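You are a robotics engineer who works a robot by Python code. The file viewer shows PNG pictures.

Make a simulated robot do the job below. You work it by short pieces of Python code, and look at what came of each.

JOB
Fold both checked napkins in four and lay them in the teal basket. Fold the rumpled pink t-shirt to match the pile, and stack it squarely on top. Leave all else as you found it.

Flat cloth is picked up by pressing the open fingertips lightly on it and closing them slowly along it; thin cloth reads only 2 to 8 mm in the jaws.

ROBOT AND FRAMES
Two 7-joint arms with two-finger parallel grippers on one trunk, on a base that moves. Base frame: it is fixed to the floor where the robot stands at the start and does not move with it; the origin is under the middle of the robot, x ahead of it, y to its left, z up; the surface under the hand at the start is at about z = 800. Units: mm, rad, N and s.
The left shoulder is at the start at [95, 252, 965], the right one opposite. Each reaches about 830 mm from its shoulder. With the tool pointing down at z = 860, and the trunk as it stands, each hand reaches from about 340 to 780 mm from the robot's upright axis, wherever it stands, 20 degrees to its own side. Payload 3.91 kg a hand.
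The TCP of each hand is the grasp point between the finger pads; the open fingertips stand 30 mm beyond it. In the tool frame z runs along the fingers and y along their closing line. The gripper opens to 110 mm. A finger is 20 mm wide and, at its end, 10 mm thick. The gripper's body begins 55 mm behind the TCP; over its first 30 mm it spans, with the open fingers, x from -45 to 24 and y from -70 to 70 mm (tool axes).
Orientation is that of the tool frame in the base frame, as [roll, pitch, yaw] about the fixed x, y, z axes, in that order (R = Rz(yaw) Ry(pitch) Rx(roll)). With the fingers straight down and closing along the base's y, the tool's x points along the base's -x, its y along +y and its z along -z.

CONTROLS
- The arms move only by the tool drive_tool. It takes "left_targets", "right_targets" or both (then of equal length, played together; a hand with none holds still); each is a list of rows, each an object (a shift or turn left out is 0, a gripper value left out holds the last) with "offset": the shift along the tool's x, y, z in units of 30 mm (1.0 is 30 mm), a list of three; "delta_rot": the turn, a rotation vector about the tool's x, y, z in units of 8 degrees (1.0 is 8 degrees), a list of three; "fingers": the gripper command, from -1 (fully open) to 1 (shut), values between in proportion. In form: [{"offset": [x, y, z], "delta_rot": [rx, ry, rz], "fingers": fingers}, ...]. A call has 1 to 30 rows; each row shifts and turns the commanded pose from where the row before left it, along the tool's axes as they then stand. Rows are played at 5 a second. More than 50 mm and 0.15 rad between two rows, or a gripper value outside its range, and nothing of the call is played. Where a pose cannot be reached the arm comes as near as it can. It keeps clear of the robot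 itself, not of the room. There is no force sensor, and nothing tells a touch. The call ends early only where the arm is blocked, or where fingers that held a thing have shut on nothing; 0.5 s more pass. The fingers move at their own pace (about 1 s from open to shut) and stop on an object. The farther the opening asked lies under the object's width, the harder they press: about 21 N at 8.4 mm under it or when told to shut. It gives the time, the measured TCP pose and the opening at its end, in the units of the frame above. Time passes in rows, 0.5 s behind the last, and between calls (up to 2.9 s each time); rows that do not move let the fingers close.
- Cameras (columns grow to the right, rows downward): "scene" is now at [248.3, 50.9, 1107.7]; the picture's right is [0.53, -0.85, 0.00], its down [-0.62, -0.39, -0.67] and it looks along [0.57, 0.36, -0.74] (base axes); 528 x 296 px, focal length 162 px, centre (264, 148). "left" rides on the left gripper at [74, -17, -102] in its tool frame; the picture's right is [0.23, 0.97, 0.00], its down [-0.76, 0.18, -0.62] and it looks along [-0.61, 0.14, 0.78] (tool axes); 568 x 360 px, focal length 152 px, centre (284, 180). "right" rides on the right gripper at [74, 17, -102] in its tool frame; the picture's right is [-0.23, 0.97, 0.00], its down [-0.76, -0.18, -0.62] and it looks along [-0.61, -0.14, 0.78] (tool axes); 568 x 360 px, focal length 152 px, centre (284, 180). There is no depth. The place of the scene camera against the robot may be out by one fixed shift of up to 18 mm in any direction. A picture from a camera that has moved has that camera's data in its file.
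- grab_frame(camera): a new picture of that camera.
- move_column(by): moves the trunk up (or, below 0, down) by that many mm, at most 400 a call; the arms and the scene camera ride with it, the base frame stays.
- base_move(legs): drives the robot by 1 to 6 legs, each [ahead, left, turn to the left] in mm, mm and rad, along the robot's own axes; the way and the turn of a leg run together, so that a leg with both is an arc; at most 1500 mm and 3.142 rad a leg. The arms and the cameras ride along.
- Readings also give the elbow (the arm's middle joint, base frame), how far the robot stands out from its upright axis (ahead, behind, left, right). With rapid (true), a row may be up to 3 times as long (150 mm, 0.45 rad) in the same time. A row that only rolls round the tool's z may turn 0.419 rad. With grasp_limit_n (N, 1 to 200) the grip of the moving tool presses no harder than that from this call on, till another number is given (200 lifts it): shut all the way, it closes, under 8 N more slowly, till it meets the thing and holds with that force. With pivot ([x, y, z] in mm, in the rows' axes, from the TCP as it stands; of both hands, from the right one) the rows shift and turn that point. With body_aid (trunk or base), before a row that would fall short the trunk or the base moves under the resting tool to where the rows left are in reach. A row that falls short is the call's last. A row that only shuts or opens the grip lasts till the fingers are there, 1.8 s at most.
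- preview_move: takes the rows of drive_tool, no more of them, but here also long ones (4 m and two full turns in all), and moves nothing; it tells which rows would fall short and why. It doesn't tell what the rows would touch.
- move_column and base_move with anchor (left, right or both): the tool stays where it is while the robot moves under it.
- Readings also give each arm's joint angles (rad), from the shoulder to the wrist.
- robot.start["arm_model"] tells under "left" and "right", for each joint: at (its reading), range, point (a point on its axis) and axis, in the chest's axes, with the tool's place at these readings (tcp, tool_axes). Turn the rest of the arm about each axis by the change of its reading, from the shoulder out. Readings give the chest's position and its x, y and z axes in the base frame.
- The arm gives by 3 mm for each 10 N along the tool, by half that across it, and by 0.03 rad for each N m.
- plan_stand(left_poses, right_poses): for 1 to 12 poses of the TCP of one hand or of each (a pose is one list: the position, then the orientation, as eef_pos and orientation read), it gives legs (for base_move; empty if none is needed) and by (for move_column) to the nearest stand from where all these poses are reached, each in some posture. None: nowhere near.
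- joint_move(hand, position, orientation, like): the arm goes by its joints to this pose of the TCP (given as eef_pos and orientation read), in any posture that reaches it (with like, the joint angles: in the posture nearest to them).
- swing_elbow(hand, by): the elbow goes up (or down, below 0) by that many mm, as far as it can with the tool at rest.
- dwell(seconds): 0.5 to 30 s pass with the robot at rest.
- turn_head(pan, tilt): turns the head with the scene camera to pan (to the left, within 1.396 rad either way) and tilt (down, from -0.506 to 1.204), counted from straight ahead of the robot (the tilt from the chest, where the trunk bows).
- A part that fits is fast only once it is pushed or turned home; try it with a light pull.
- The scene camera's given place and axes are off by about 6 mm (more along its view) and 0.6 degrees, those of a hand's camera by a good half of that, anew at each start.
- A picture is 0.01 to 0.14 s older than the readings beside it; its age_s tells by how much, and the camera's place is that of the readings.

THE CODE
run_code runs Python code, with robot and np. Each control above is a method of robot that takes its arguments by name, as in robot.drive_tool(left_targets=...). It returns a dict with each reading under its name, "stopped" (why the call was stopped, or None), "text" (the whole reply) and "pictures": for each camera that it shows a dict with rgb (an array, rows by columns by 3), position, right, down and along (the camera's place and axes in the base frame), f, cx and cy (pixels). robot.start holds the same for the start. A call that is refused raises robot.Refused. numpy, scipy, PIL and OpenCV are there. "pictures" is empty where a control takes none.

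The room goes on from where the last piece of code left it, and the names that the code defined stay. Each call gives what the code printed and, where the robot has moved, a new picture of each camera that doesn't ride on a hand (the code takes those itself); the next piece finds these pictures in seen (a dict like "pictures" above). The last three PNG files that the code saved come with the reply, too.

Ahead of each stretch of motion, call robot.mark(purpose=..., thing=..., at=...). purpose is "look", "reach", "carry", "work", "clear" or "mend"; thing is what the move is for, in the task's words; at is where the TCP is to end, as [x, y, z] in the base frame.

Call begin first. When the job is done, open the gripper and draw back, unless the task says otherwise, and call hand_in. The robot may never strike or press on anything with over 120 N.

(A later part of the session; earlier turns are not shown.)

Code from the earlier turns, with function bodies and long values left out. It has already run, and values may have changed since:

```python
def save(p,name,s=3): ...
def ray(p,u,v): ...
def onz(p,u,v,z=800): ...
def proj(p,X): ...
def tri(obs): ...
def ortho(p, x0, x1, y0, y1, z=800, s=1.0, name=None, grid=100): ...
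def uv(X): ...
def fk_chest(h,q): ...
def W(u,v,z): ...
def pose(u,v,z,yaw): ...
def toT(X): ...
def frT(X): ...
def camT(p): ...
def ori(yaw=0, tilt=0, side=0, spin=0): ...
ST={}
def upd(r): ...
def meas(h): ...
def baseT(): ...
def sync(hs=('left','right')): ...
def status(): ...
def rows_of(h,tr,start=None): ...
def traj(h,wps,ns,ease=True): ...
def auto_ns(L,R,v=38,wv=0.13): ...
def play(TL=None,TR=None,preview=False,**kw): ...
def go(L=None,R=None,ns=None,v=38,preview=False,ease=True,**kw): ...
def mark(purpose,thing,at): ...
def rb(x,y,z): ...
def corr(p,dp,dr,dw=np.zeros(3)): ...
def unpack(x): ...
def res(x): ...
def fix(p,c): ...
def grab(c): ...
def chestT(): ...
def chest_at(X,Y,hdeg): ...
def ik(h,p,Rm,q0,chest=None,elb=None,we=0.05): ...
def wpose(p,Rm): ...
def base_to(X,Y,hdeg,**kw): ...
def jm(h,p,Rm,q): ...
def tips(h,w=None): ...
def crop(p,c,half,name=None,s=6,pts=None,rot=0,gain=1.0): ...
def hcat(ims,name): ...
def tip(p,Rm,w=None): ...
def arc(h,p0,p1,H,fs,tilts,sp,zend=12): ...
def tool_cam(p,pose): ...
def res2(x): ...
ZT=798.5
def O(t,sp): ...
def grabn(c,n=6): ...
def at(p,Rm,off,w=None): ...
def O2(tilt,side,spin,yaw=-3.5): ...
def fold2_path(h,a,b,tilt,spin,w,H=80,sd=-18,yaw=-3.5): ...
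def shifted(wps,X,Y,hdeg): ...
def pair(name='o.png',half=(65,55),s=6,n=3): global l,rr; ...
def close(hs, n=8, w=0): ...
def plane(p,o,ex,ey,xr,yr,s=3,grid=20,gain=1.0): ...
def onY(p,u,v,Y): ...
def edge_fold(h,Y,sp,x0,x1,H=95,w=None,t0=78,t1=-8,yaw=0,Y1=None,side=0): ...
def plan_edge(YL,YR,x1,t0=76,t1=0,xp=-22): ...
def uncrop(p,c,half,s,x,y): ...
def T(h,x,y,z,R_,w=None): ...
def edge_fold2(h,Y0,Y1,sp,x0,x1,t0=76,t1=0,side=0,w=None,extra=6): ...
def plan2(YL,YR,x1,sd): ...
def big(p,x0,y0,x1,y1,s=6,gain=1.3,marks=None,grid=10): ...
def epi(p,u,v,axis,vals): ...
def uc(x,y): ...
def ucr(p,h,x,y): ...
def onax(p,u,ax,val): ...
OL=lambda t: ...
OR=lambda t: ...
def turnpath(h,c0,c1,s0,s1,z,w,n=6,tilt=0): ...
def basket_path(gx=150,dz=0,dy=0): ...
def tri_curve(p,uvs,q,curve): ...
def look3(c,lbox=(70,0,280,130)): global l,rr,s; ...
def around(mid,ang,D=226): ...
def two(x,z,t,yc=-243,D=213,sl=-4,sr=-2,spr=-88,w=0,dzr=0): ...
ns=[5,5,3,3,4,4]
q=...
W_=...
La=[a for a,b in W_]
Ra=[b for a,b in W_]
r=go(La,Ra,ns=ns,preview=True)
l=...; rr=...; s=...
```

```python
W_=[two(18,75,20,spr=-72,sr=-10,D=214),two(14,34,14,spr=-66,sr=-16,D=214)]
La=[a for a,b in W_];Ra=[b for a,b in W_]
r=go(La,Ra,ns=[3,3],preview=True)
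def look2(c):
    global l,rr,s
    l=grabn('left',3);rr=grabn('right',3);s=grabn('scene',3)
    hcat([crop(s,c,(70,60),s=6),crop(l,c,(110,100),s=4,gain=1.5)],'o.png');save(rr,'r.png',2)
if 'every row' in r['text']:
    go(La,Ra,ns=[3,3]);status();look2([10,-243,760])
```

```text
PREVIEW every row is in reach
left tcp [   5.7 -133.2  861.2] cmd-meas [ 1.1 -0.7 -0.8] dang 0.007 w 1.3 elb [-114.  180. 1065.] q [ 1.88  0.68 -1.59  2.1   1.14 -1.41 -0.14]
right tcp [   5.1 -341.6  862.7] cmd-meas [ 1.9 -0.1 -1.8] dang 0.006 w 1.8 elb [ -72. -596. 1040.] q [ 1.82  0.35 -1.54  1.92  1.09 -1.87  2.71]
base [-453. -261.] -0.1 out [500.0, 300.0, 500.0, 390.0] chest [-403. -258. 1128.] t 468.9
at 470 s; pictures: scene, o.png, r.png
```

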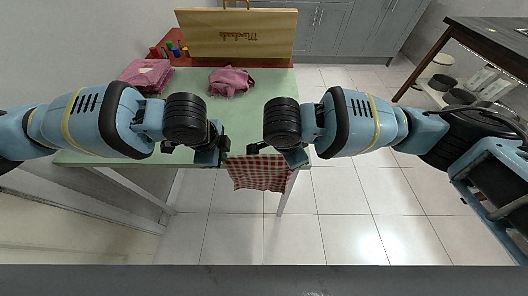

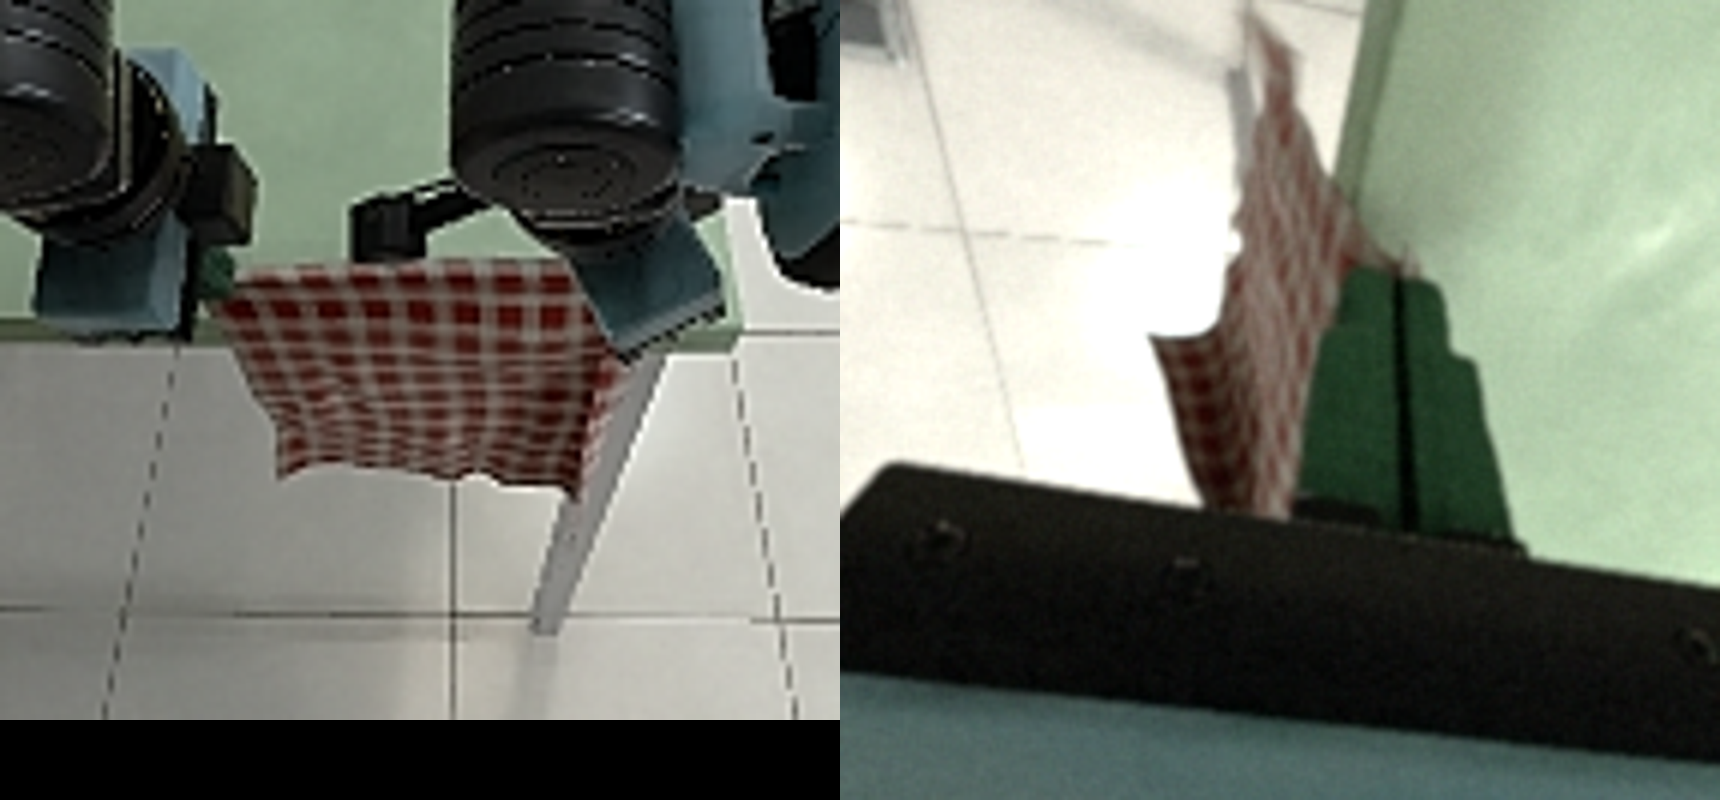

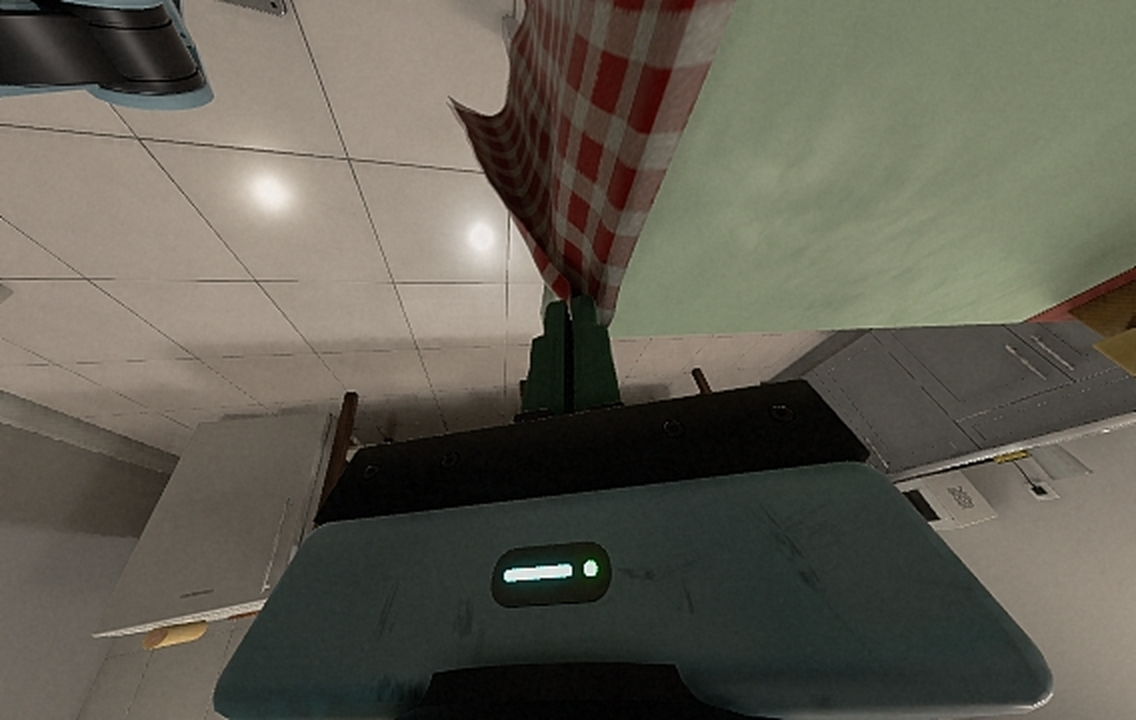

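```python
W_=[two(45,22,7,spr=-66,sr=-16,D=215),two(100,20,2,spr=-70,sr=-14,D=215)]
La=[a for a,b in W_];Ra=[b for a,b in W_]
r=go(La,Ra,ns=[3,4],preview=True)
if 'every row' in r['text']:
    go(La,Ra,ns=[3,4]);status();look2([40,-243,790])
```

```text
PREVIEW every row is in reach
left tcp [  97.2 -133.5  848. ] cmd-meas [ 1.8  0.1 -0.7] dang 0.009 w 1.3 elb [ -87.  132. 1063.] q [ 1.88  0.51 -1.55  1.56  1.42 -1.42 -0.52]
right tcp [  97.4 -343.2  849.7] cmd-meas [ 1.6 -0.1 -1.7] dang 0.008 w 1.8 elb [ -64. -563. 1041.] q [ 1.82  0.25 -1.47  1.39  1.2  -1.78  2.35]
base [-453. -261.] -0.1 out [610.0, 300.0, 460.0, 370.0] chest [-403. -258. 1128.] t 472.3
at 473 s; pictures: scene, o.png, r.png
```

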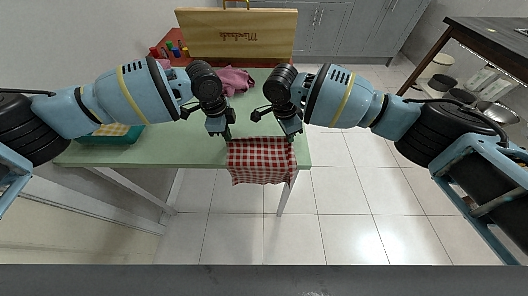

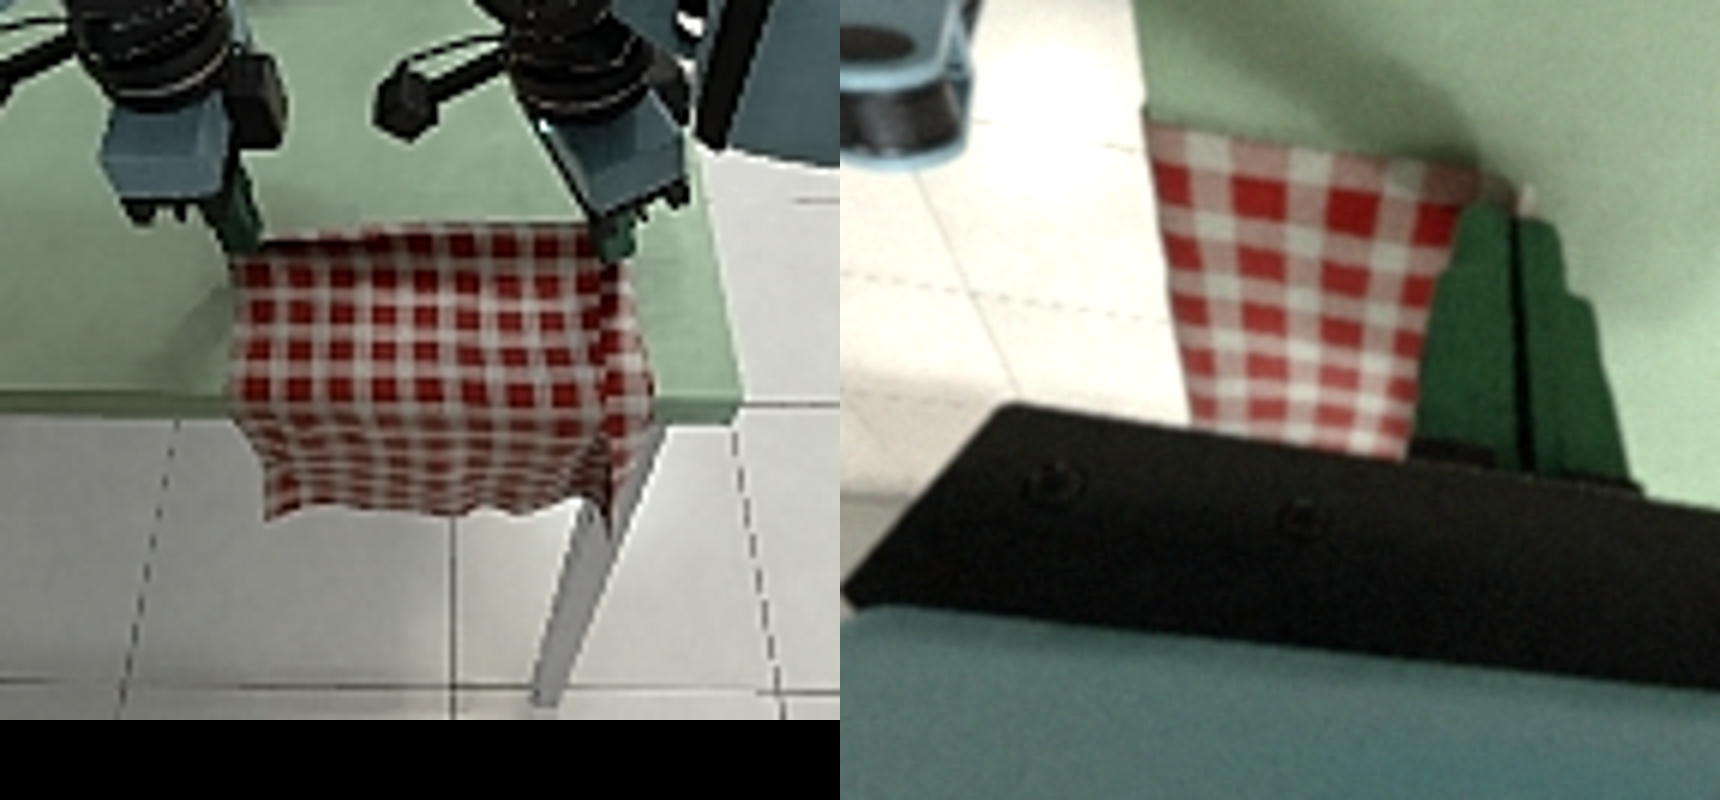

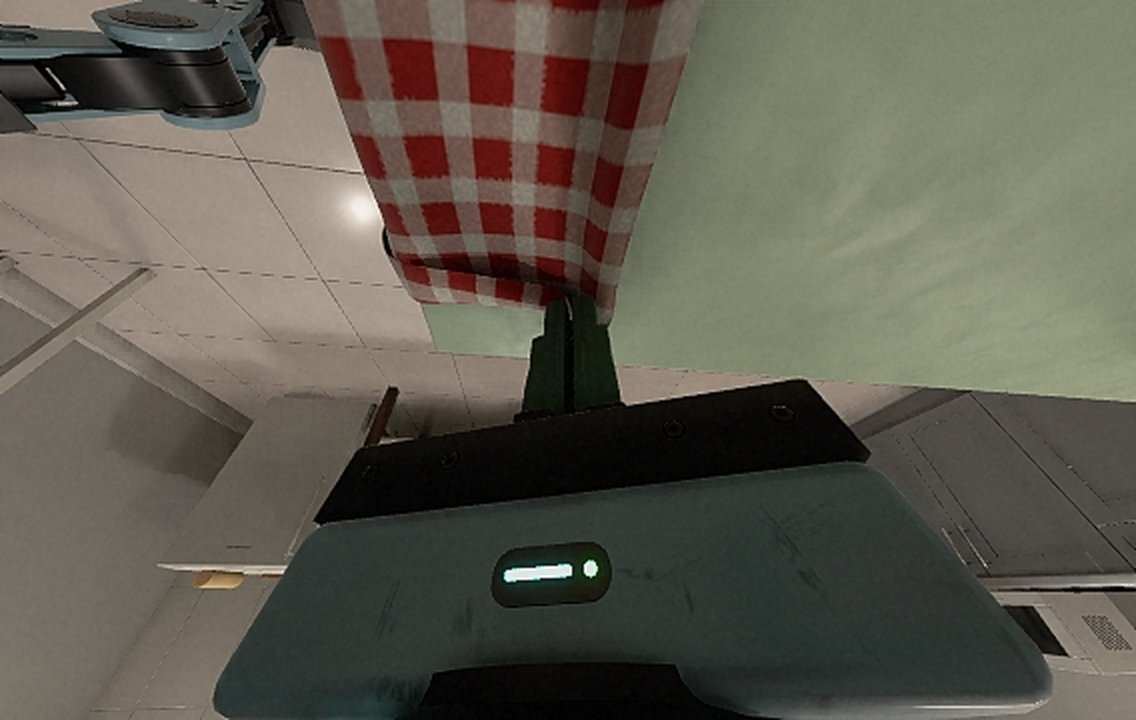

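```python
W_=[two(160,16,2,spr=-76,sr=-8,D=215),two(215,12,6,spr=-84,sr=-2,D=215)]
La=[a for a,b in W_];Ra=[b for a,b in W_]
r=go(La,Ra,ns=[4,4],preview=True)
if 'every row' in r['text']:
    go(La,Ra,ns=[4,4]);status()
    l=grabn('left',3);rr=grabn('right',3);s=grabn('scene',3)
    hcat([ortho(s,-60,280,-410,-80,ZT+2,2.4,None,20),crop(l,[120,-170,800],(130,100),s=3,gain=1.4)],'o.png');save(rr,'r.png',2)
```

```text
PREVIEW every row is in reach
left tcp [ 210.5 -134.5  839.7] cmd-meas [ 1.3  1.1 -0.5] dang 0.010 w 1.3 elb [ -62.   52. 1062.] q [ 1.89  0.26 -1.52  0.96  1.43 -1.35 -0.89]
right tcp [ 210.8 -348.3  842.6] cmd-meas [ 1.1 -1.2 -1.9] dang 0.013 w 1.8 elb [ -59. -522. 1046.] q [ 1.83  0.13 -1.35  0.86  1.19 -1.5   2.18]
base [-453. -261.] -0.1 out [720.0, 300.0, 380.0, 340.0] chest [-403. -258. 1128.] t 475.5
at 476 s; pictures: scene, o.png, r.png
```

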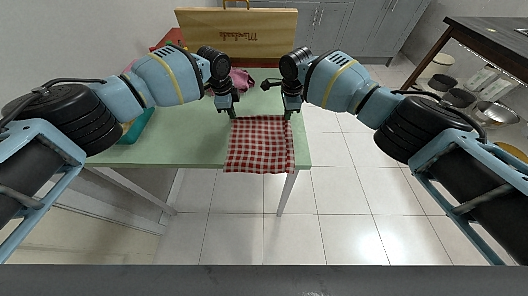

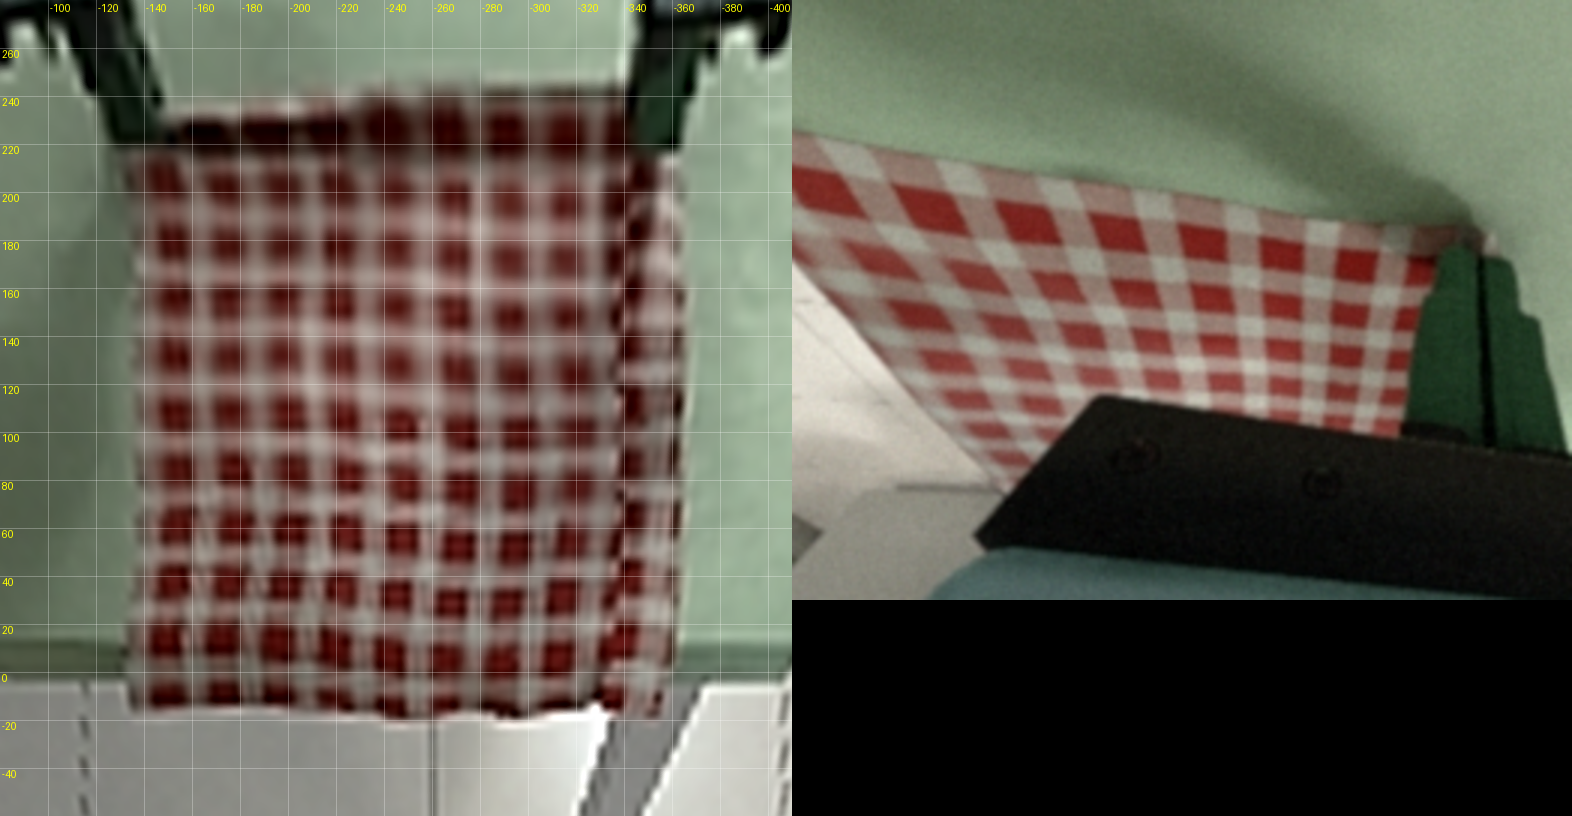

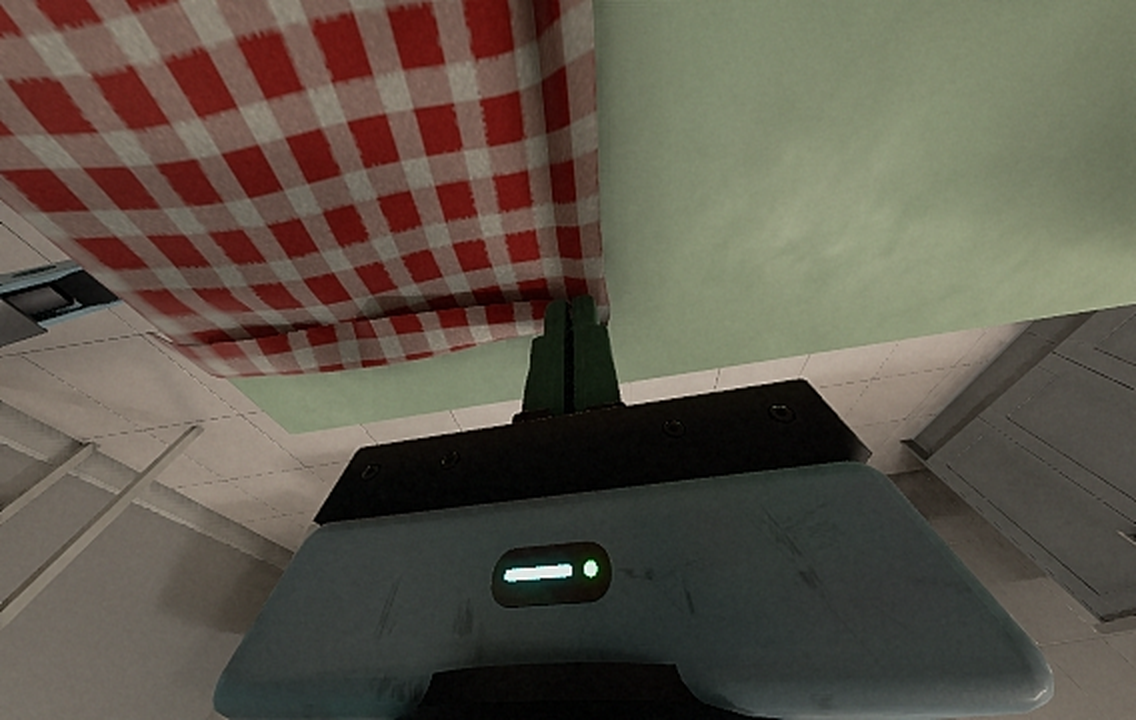

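```python
La=[T('left',221,-135,7,ori(0,10,-2,-90),0),T('left',223,-135,6,ori(0,12,0,-90),14),T('left',246,-131,6,ori(0,18,0,-90),16),T('left',250,-128,50,ori(0,22,0,-90),30)]
Ra=[T('right',221,-350,5,ori(0,10,0,-86),0),T('right',223,-350,4,ori(0,12,0,-86),14),T('right',248,-356,4,ori(0,18,0,-86),16),T('right',250,-360,50,ori(0,22,0,-80),30)]
r=go(La,Ra,ns=[2,3,3,3],preview=True)
if 'every row' in r['text']:
    mark('clear','red checked napkin',Ra[-1][0])
    go(La,Ra,ns=[2,3,3,3]);status()
    l=grabn('left',3);rr=grabn('right',3);s=grabn('scene',3)
    hcat([ortho(s,-60,280,-410,-80,ZT+2,2.4,None,20),ortho(rr,-60,280,-410,-80,ZT+2,2.4,None,20)],'o.png');save(rr,'r.png',2);save(l,'l.png',2)
```

```text
PREVIEW every row is in reach
left tcp [ 238.1 -127.7  875.4] cmd-meas [ 0.7 -0.3 -0.2] dang 0.003 w 30.4 elb [ -63.   75. 1083.] q [ 1.96  0.33 -1.59  1.15  1.21 -1.22 -0.69]
right tcp [ 237.6 -360.4  879.5] cmd-meas [ 1.2  0.4 -0.8] dang 0.002 w 29.6 elb [ -62. -567. 1054.] q [ 1.86  0.26 -1.38  1.12  1.04 -1.35  2.26]
base [-453. -261.] -0.1 out [730.0, 300.0, 400.0, 380.0] chest [-403. -258. 1127.] t 479.2
at 479 s; pictures: scene, o.png, r.png, l.png
```

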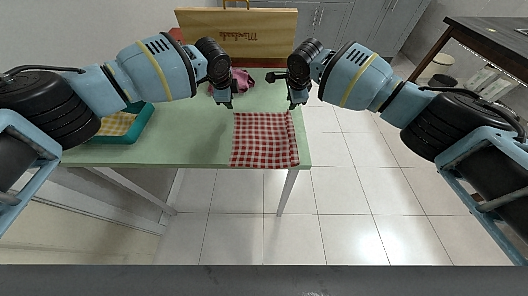

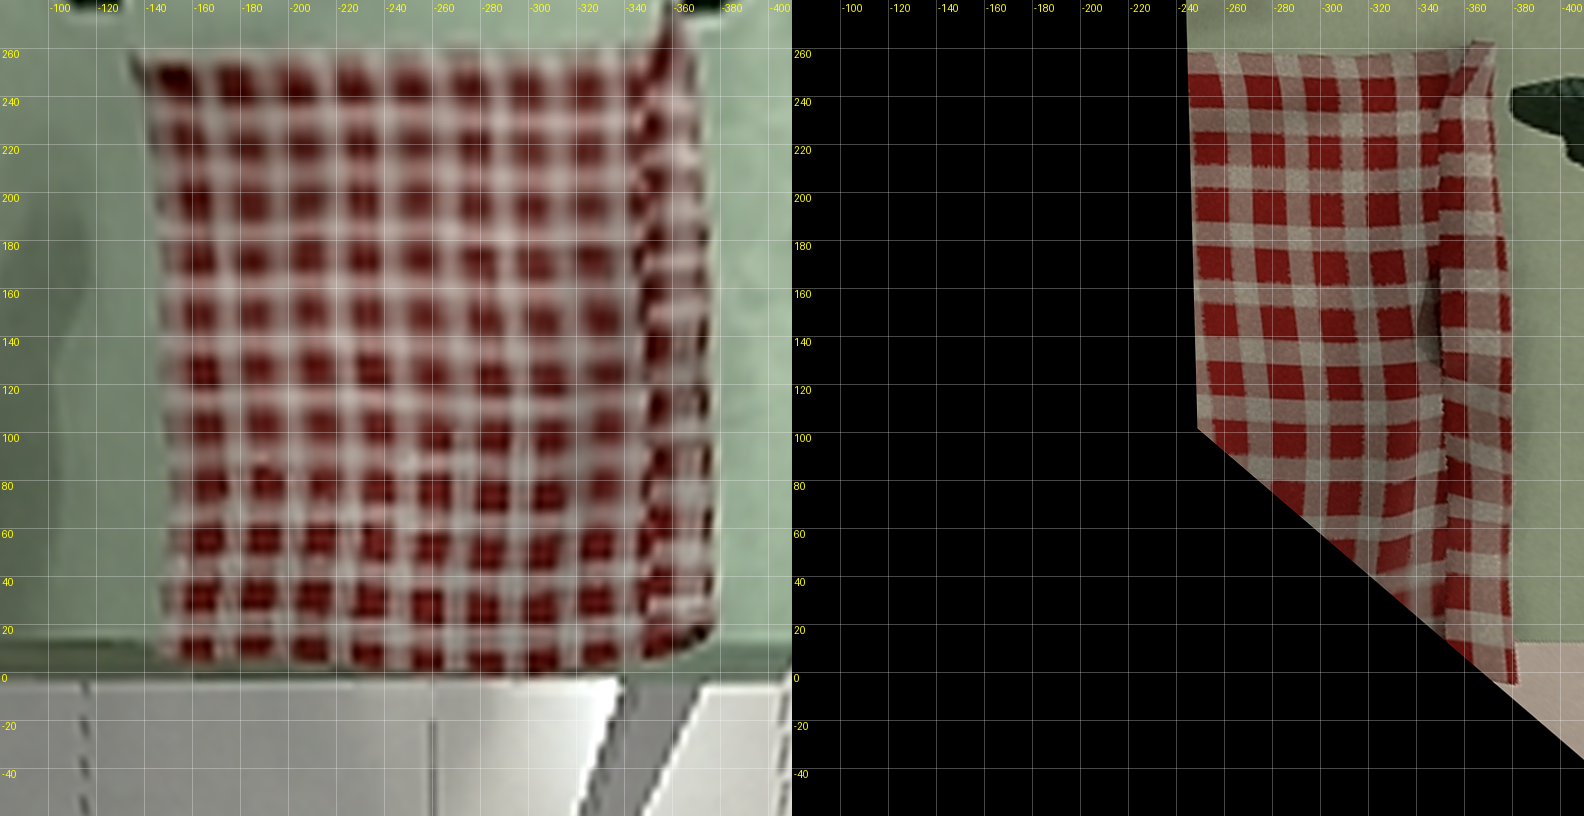

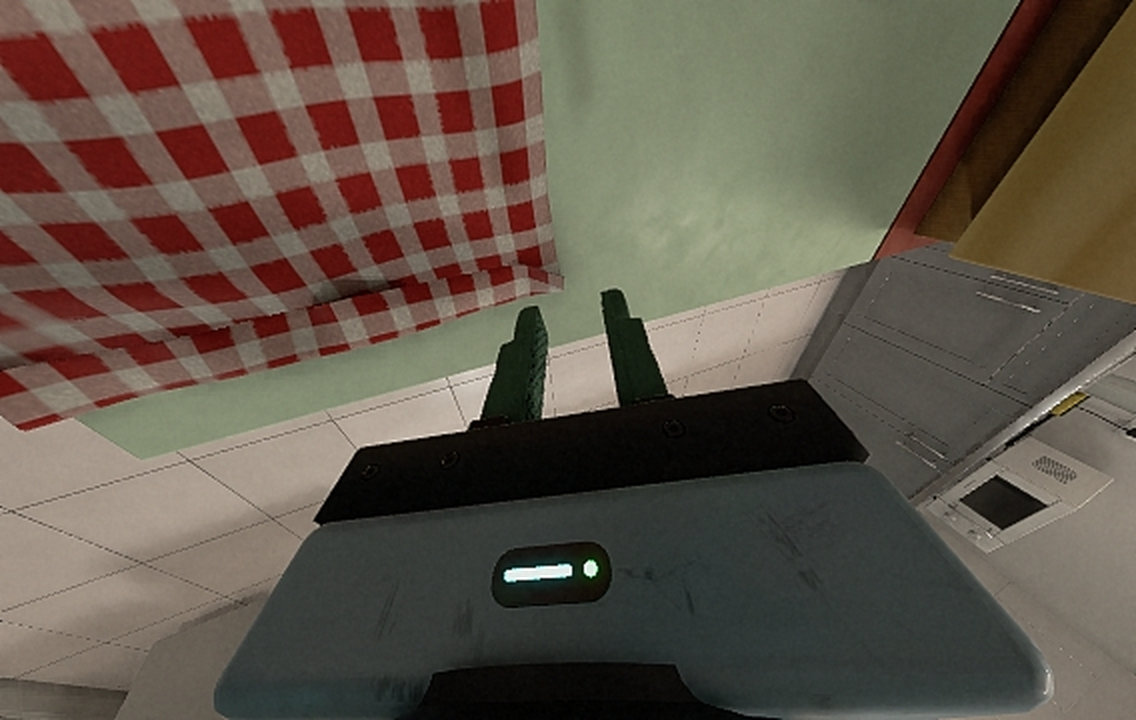

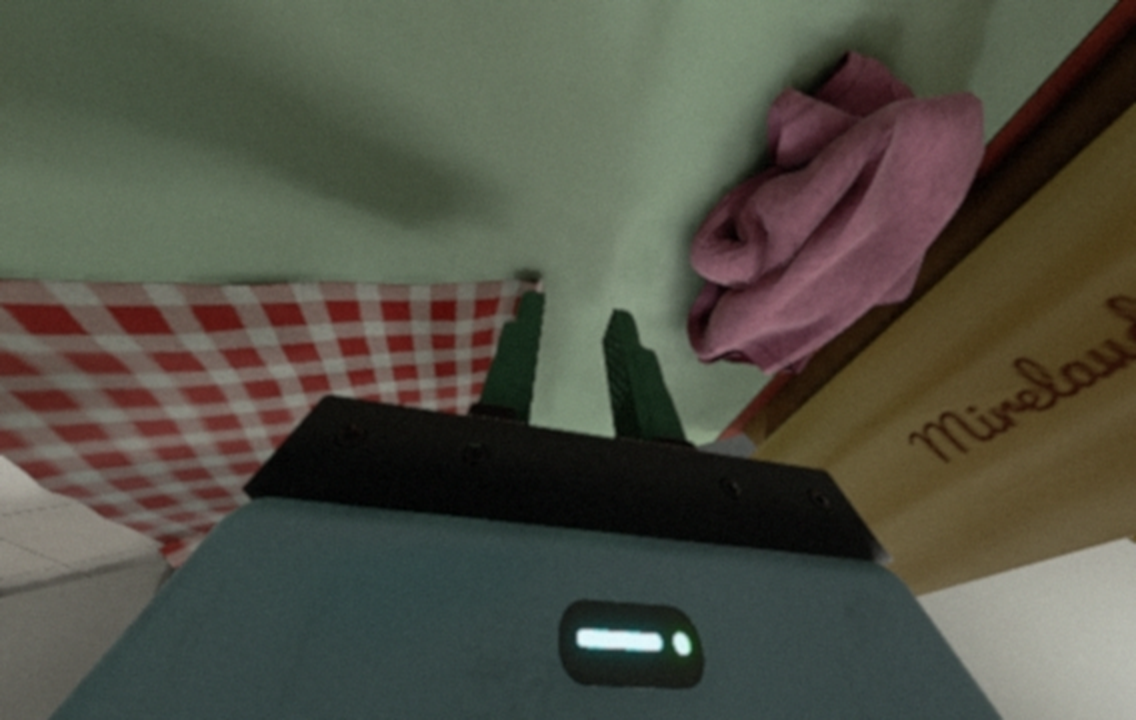

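```python
Rl=ori(0,0,0,-90);Rr=ori(0,0,0,-88)
La=[T('left',170,-166,22,Rl,100)];Ra=[T('right',165,-375,22,Rr,100)]
r=go(La,Ra,ns=[6],preview=True)
if 'every row' in r['text']:
    mark('reach','red checked napkin',Ra[-1][0])
    go(La,Ra,ns=[6]);status()
    l=grabn('left',3);rr=grabn('right',4);s=grabn('scene',3)
    hcat([ortho(rr,60,280,-420,-300,ZT+8,4,None,20),ortho(s,60,280,-420,-300,ZT+8,4,None,20)],'o.png');save(rr,'r.png',2)
```

```text
PREVIEW every row is in reach
left tcp [ 168.5 -165.4  849.6] cmd-meas [ 1.5 -0.6 -0.2] dang 0.003 w 100.6 elb [ -59.   41. 1072.] q [ 1.93  0.23 -1.57  1.06  1.47 -1.48 -0.74]
right tcp [ 163.4 -375.2  854.7] cmd-meas [ 1.6  0.2 -1.8] dang 0.004 w 100.0 elb [ -68. -581. 1040.] q [ 1.8   0.3  -1.33  1.16  1.27 -1.61  2.35]
base [-453. -261.] -0.1 out [690.0, 300.0, 370.0, 400.0] chest [-403. -258. 1127.] t 481.0
at 481 s; pictures: scene, o.png, r.png
```

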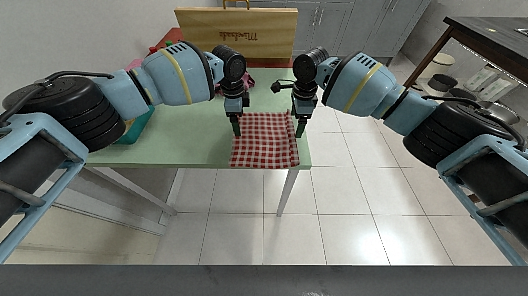

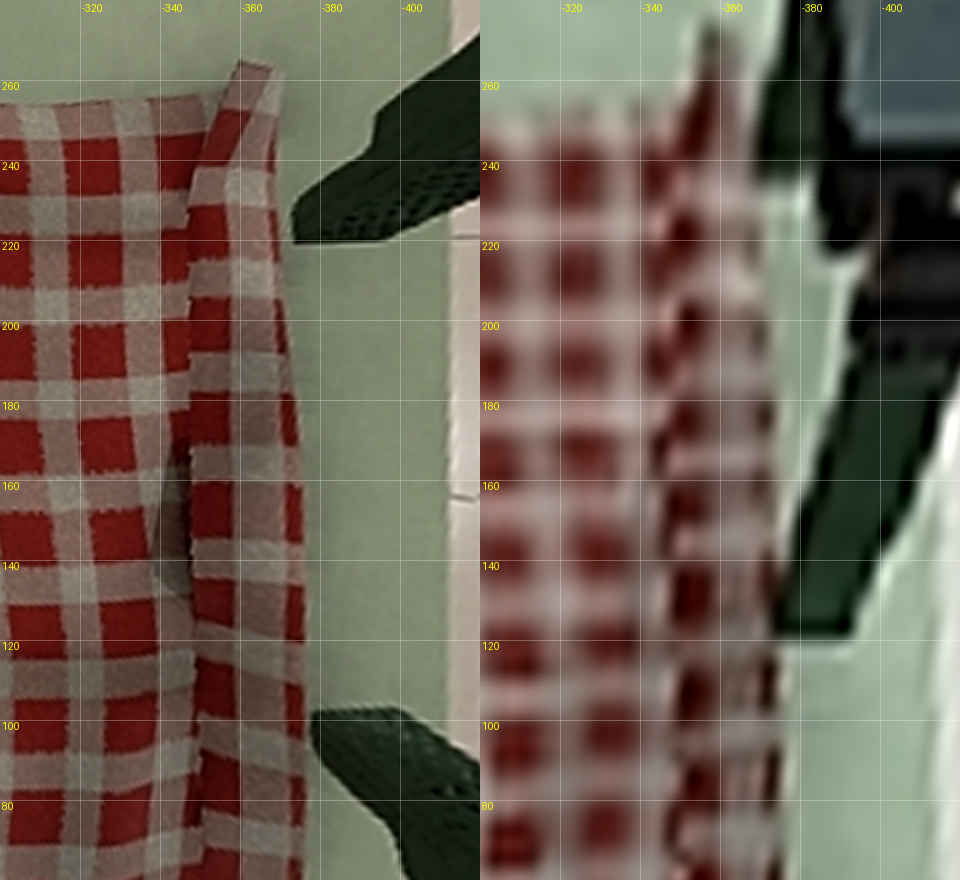

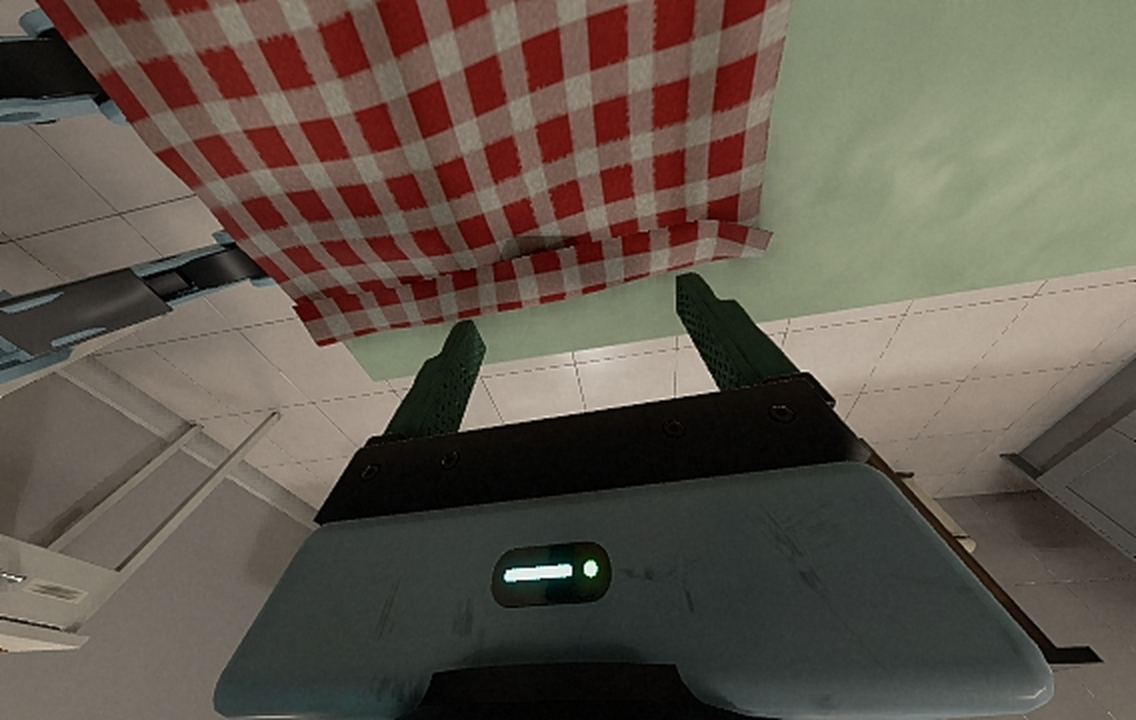

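```python
La=[T('left',170,-166,10,Rl,100),T('left',170,-166,-2.5,Rl,100)];Ra=[T('right',165,-329,20,Rr,100),T('right',165,-326,0,Rr,100)]
mark('work','red checked napkin',T('right',165,-390,0,Rr)[0])
go(La,Ra,ns=[3,3]);status()
rr=grabn('right',3);save(rr,'r.png',2)
```

```text
left tcp [ 169.3 -166.   827.7] cmd-meas [ 0.7 -0.  -2.8] dang 0.003 w 99.5 elb [ -59.   36. 1060.] q [ 1.89  0.22 -1.58  1.03  1.44 -1.45 -0.75]
right tcp [ 163.1 -326.2  831.7] cmd-meas [ 1.9  0.2 -0.8] dang 0.005 w 100.0 elb [ -63. -535. 1033.] q [ 1.79  0.17 -1.36  1.03  1.26 -1.56  2.37]
base [-453. -261.] -0.1 out [690.0, 300.0, 360.0, 350.0] chest [-404. -258. 1127.] t 483.0
at 483 s; pictures: scene, r.png
```

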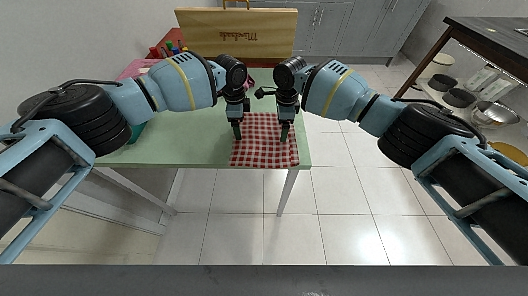

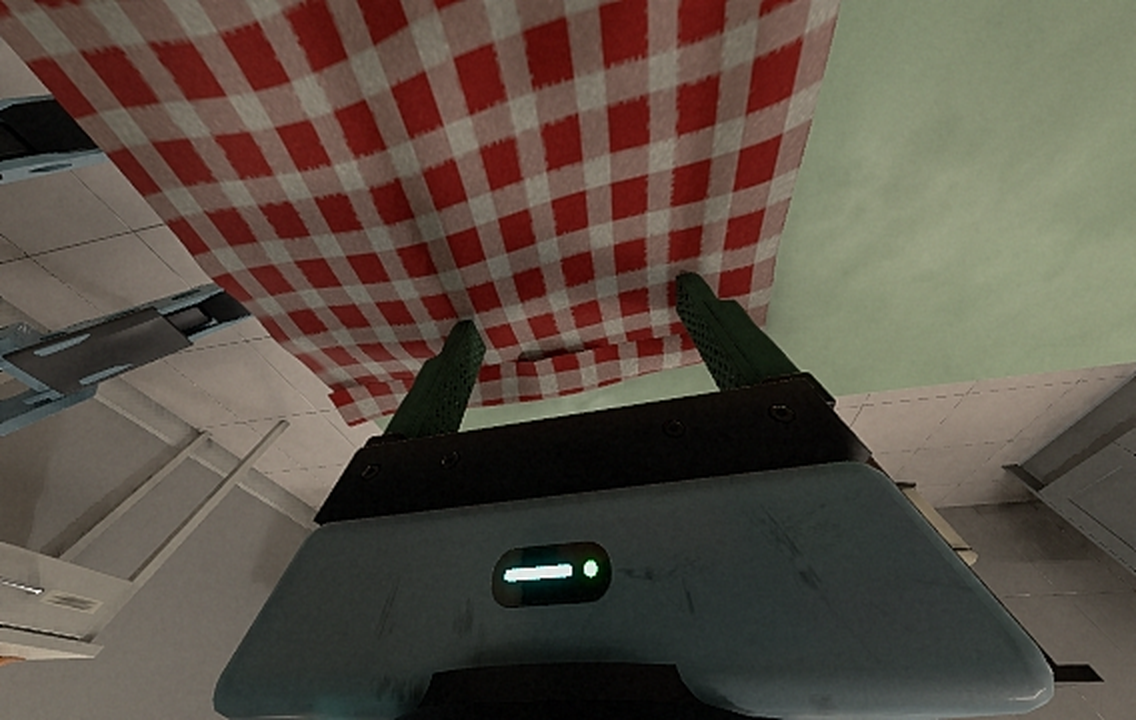

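```python
go(None,[T('right',165,-335,-0.8,Rr,100),T('right',165,-385,-0.5,Rr,100)],ns=[2,7],ease=False);status()
l=grabn('left',3);rr=grabn('right',3);s=grabn('scene',3)
ortho(s,-60,280,-430,-100,ZT+2,2.4,'o.png',20);save(rr,'r.png',2)
```

```text
left tcp [ 169.2 -166.3  827.7] cmd-meas [ 0.8  0.3 -2.8] dang 0.002 w 99.6 elb [ -59.   36. 1060.] q [ 1.89  0.21 -1.58  1.03  1.44 -1.44 -0.75]
right tcp [ 163.3 -384.9  831.1] cmd-meas [ 1.7 -0.1 -0.7] dang 0.004 w 100.0 elb [ -70. -585. 1034.] q [ 1.78  0.32 -1.37  1.14  1.29 -1.56  2.33]
base [-453. -261.] -0.1 out [690.0, 300.0, 360.0, 400.0] chest [-404. -258. 1127.] t 485.3
at 485 s; pictures: scene, o.png, r.png
```

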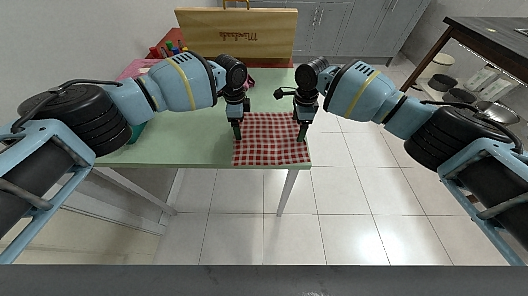

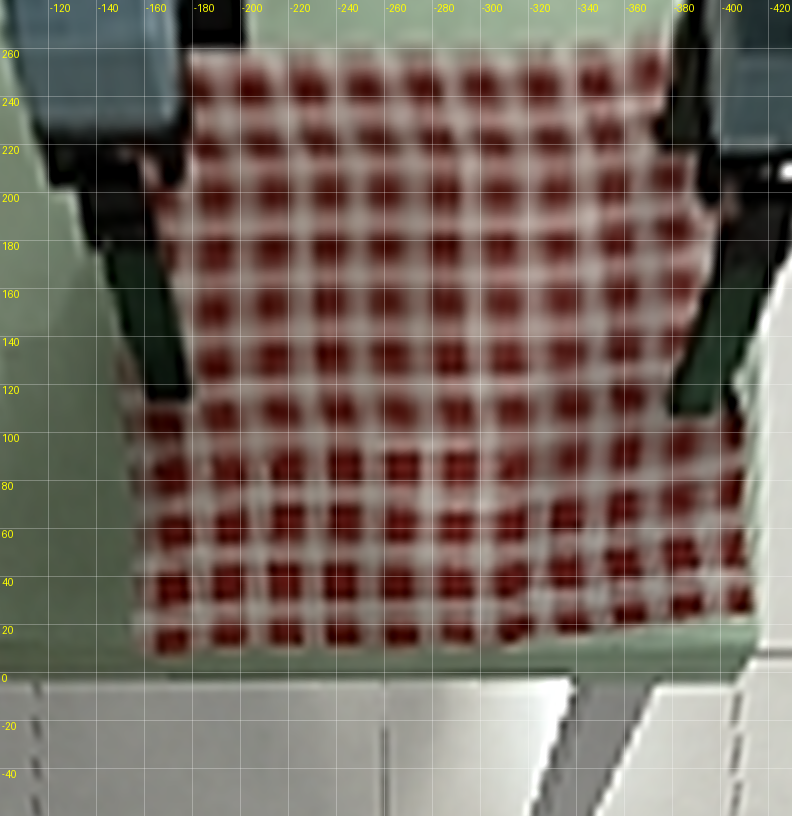

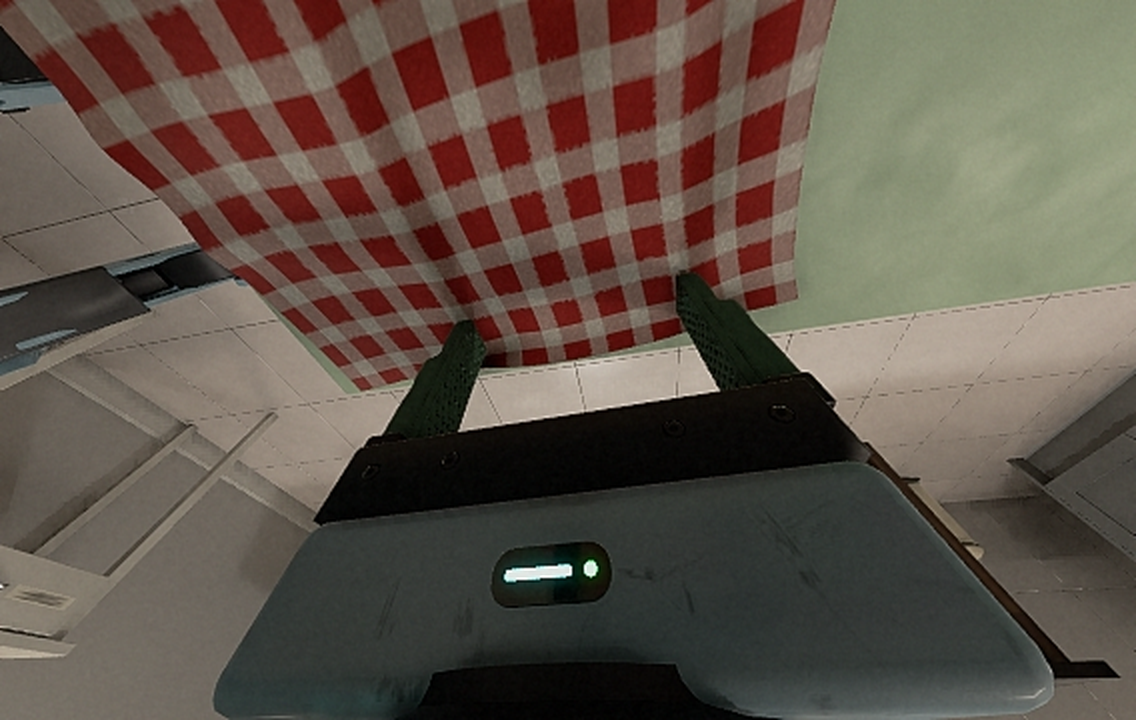

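```python
La=[(None,),T('left',150,-136,-2.5,Rl,100),T('left',150,-136,28,Rl,92)]
Ra=[T('right',165,-385,-3.5,Rr,100),T('right',138,-355,-3.5,Rr,100),T('right',138,-355,28,Rr,92)]
go(La,Ra,ns=[1,5,2]);status()
l=grabn('left',3);rr=grabn('right',3);s=grabn('scene',3)
hcat([ortho(s,-60,280,-410,-80,ZT+2,2.4,None,20),ortho(rr,-60,280,-410,-80,ZT+2,2.4,None,20)],'o.png');save(l,'l.png',2)
```

```text
left tcp [ 149.  -135.3  855.5] cmd-meas [ 1.  -0.7 -0.1] dang 0.003 w 91.7 elb [ -67.   83. 1076.] q [ 1.94  0.36 -1.58  1.24  1.47 -1.48 -0.68]
right tcp [ 136.7 -355.4  859.1] cmd-meas [ 1.3  0.4 -0.2] dang 0.005 w 91.3 elb [ -69. -586. 1039.] q [ 1.8   0.32 -1.35  1.29  1.29 -1.63  2.47]
base [-453. -261.] -0.1 out [660.0, 300.0, 410.0, 400.0] chest [-403. -258. 1127.] t 487.5
at 488 s; pictures: scene, o.png, l.png
```

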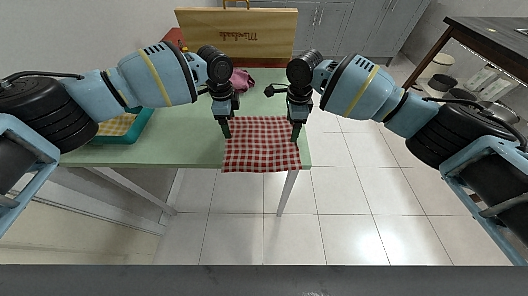

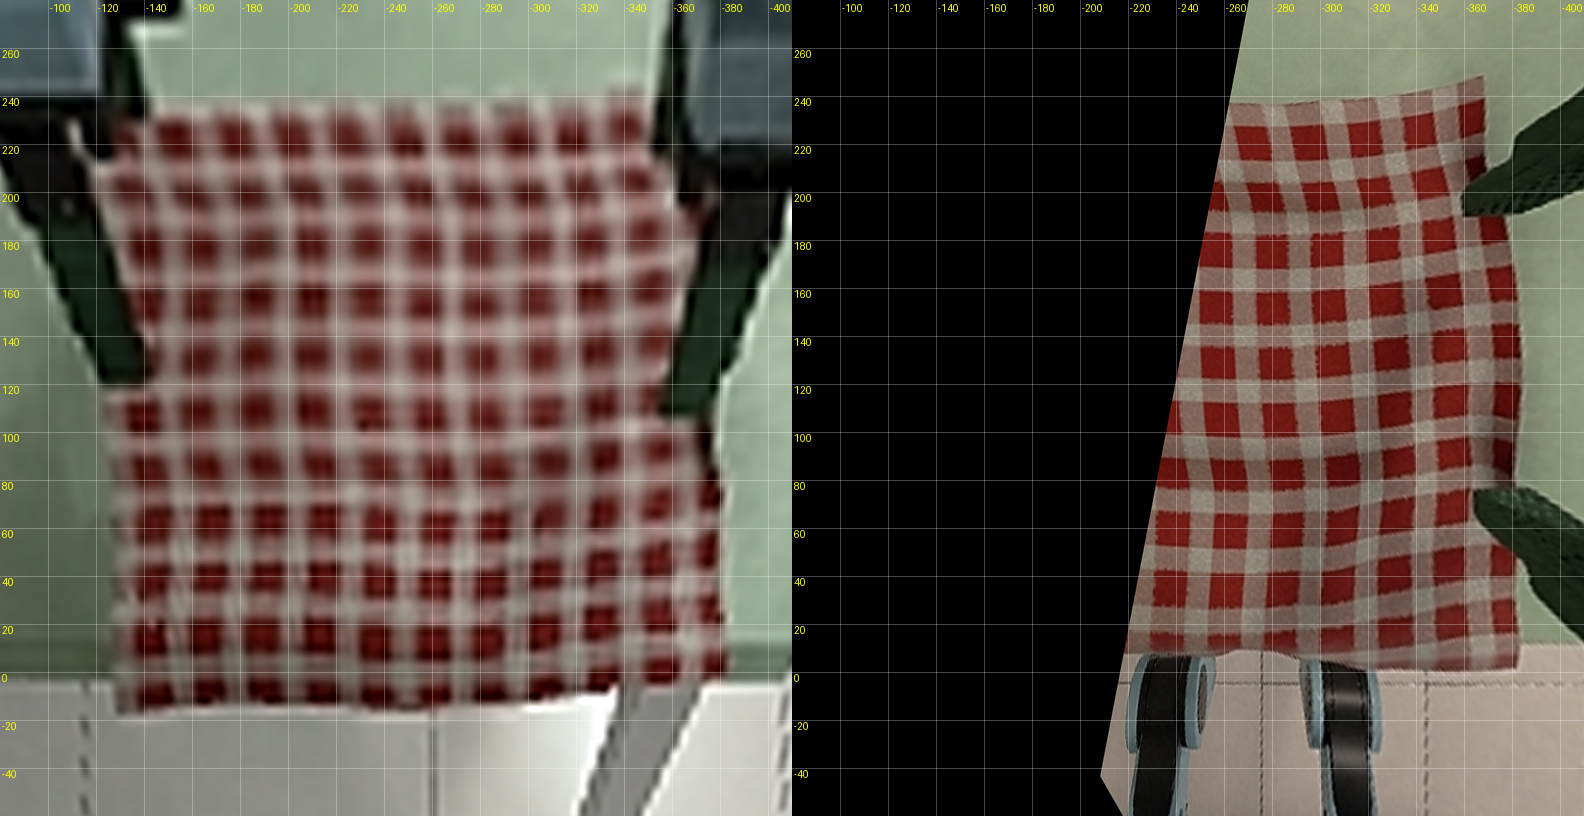

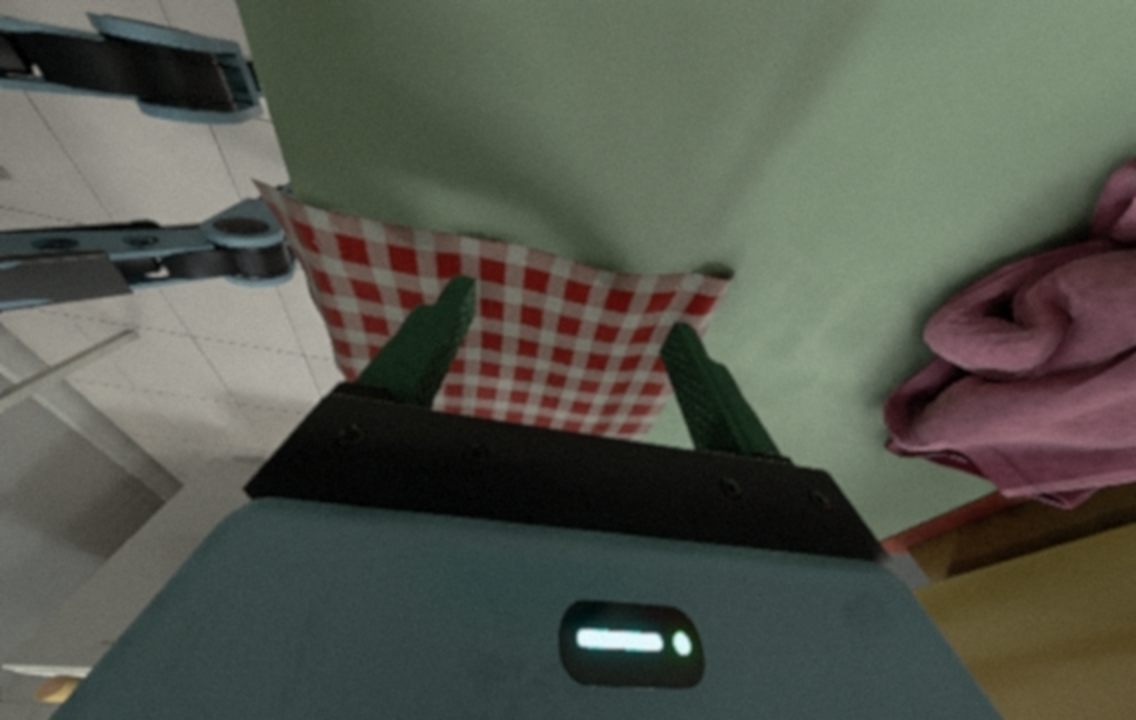

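```python
RgL=ori(0,76,0,-90);RgR=ori(0,76,0,90)
YL,YR=-139,-371
La=[T('left',70,-138,55,ori(0,20,0,-90),80),T('left',-10,YL,45,ori(0,48,0,-90),62),tip([-32,YL,806],ori(0,70,0,-90),56),tip([-22,YL,795],RgL,56)]
Ra=[T('right',70,-366,55,ori(0,20,0,-25),80),T('right',-10,YR,45,ori(0,48,0,40),62),tip([-32,YR,809],ori(0,70,0,85),56),tip([-22,YR,798],RgR,56)]
ns=[8,9,7,2]
r=go(La,Ra,ns=ns,preview=True)
if 'every row' in r['text']:
    mark('reach','red checked napkin',La[-1][0])
    go(La,Ra,ns=ns);status();pair()
```

```text
PREVIEW every row is in reach
left tcp [ -52.6 -138.7  802.3] cmd-meas [ 1.5 -0.3 -0. ] dang 0.004 w 57.2 elb [-127.  129.  955.] q [ 1.56  0.49 -2.17  2.23 -0.52 -1.92  0.41]
right tcp [ -52.  -371.   806.2] cmd-meas [ 0.9 -0.  -0.9] dang 0.007 w 56.3 elb [-304. -671.  836.] q [ 0.74  0.59 -1.29  2.24 -0.9  -1.43 -0.19]
base [-453. -261.] -0.1 out [440.0, 300.0, 460.0, 480.0] chest [-403. -258. 1127.] t 495.6
at 496 s; pictures: scene, o.png
```

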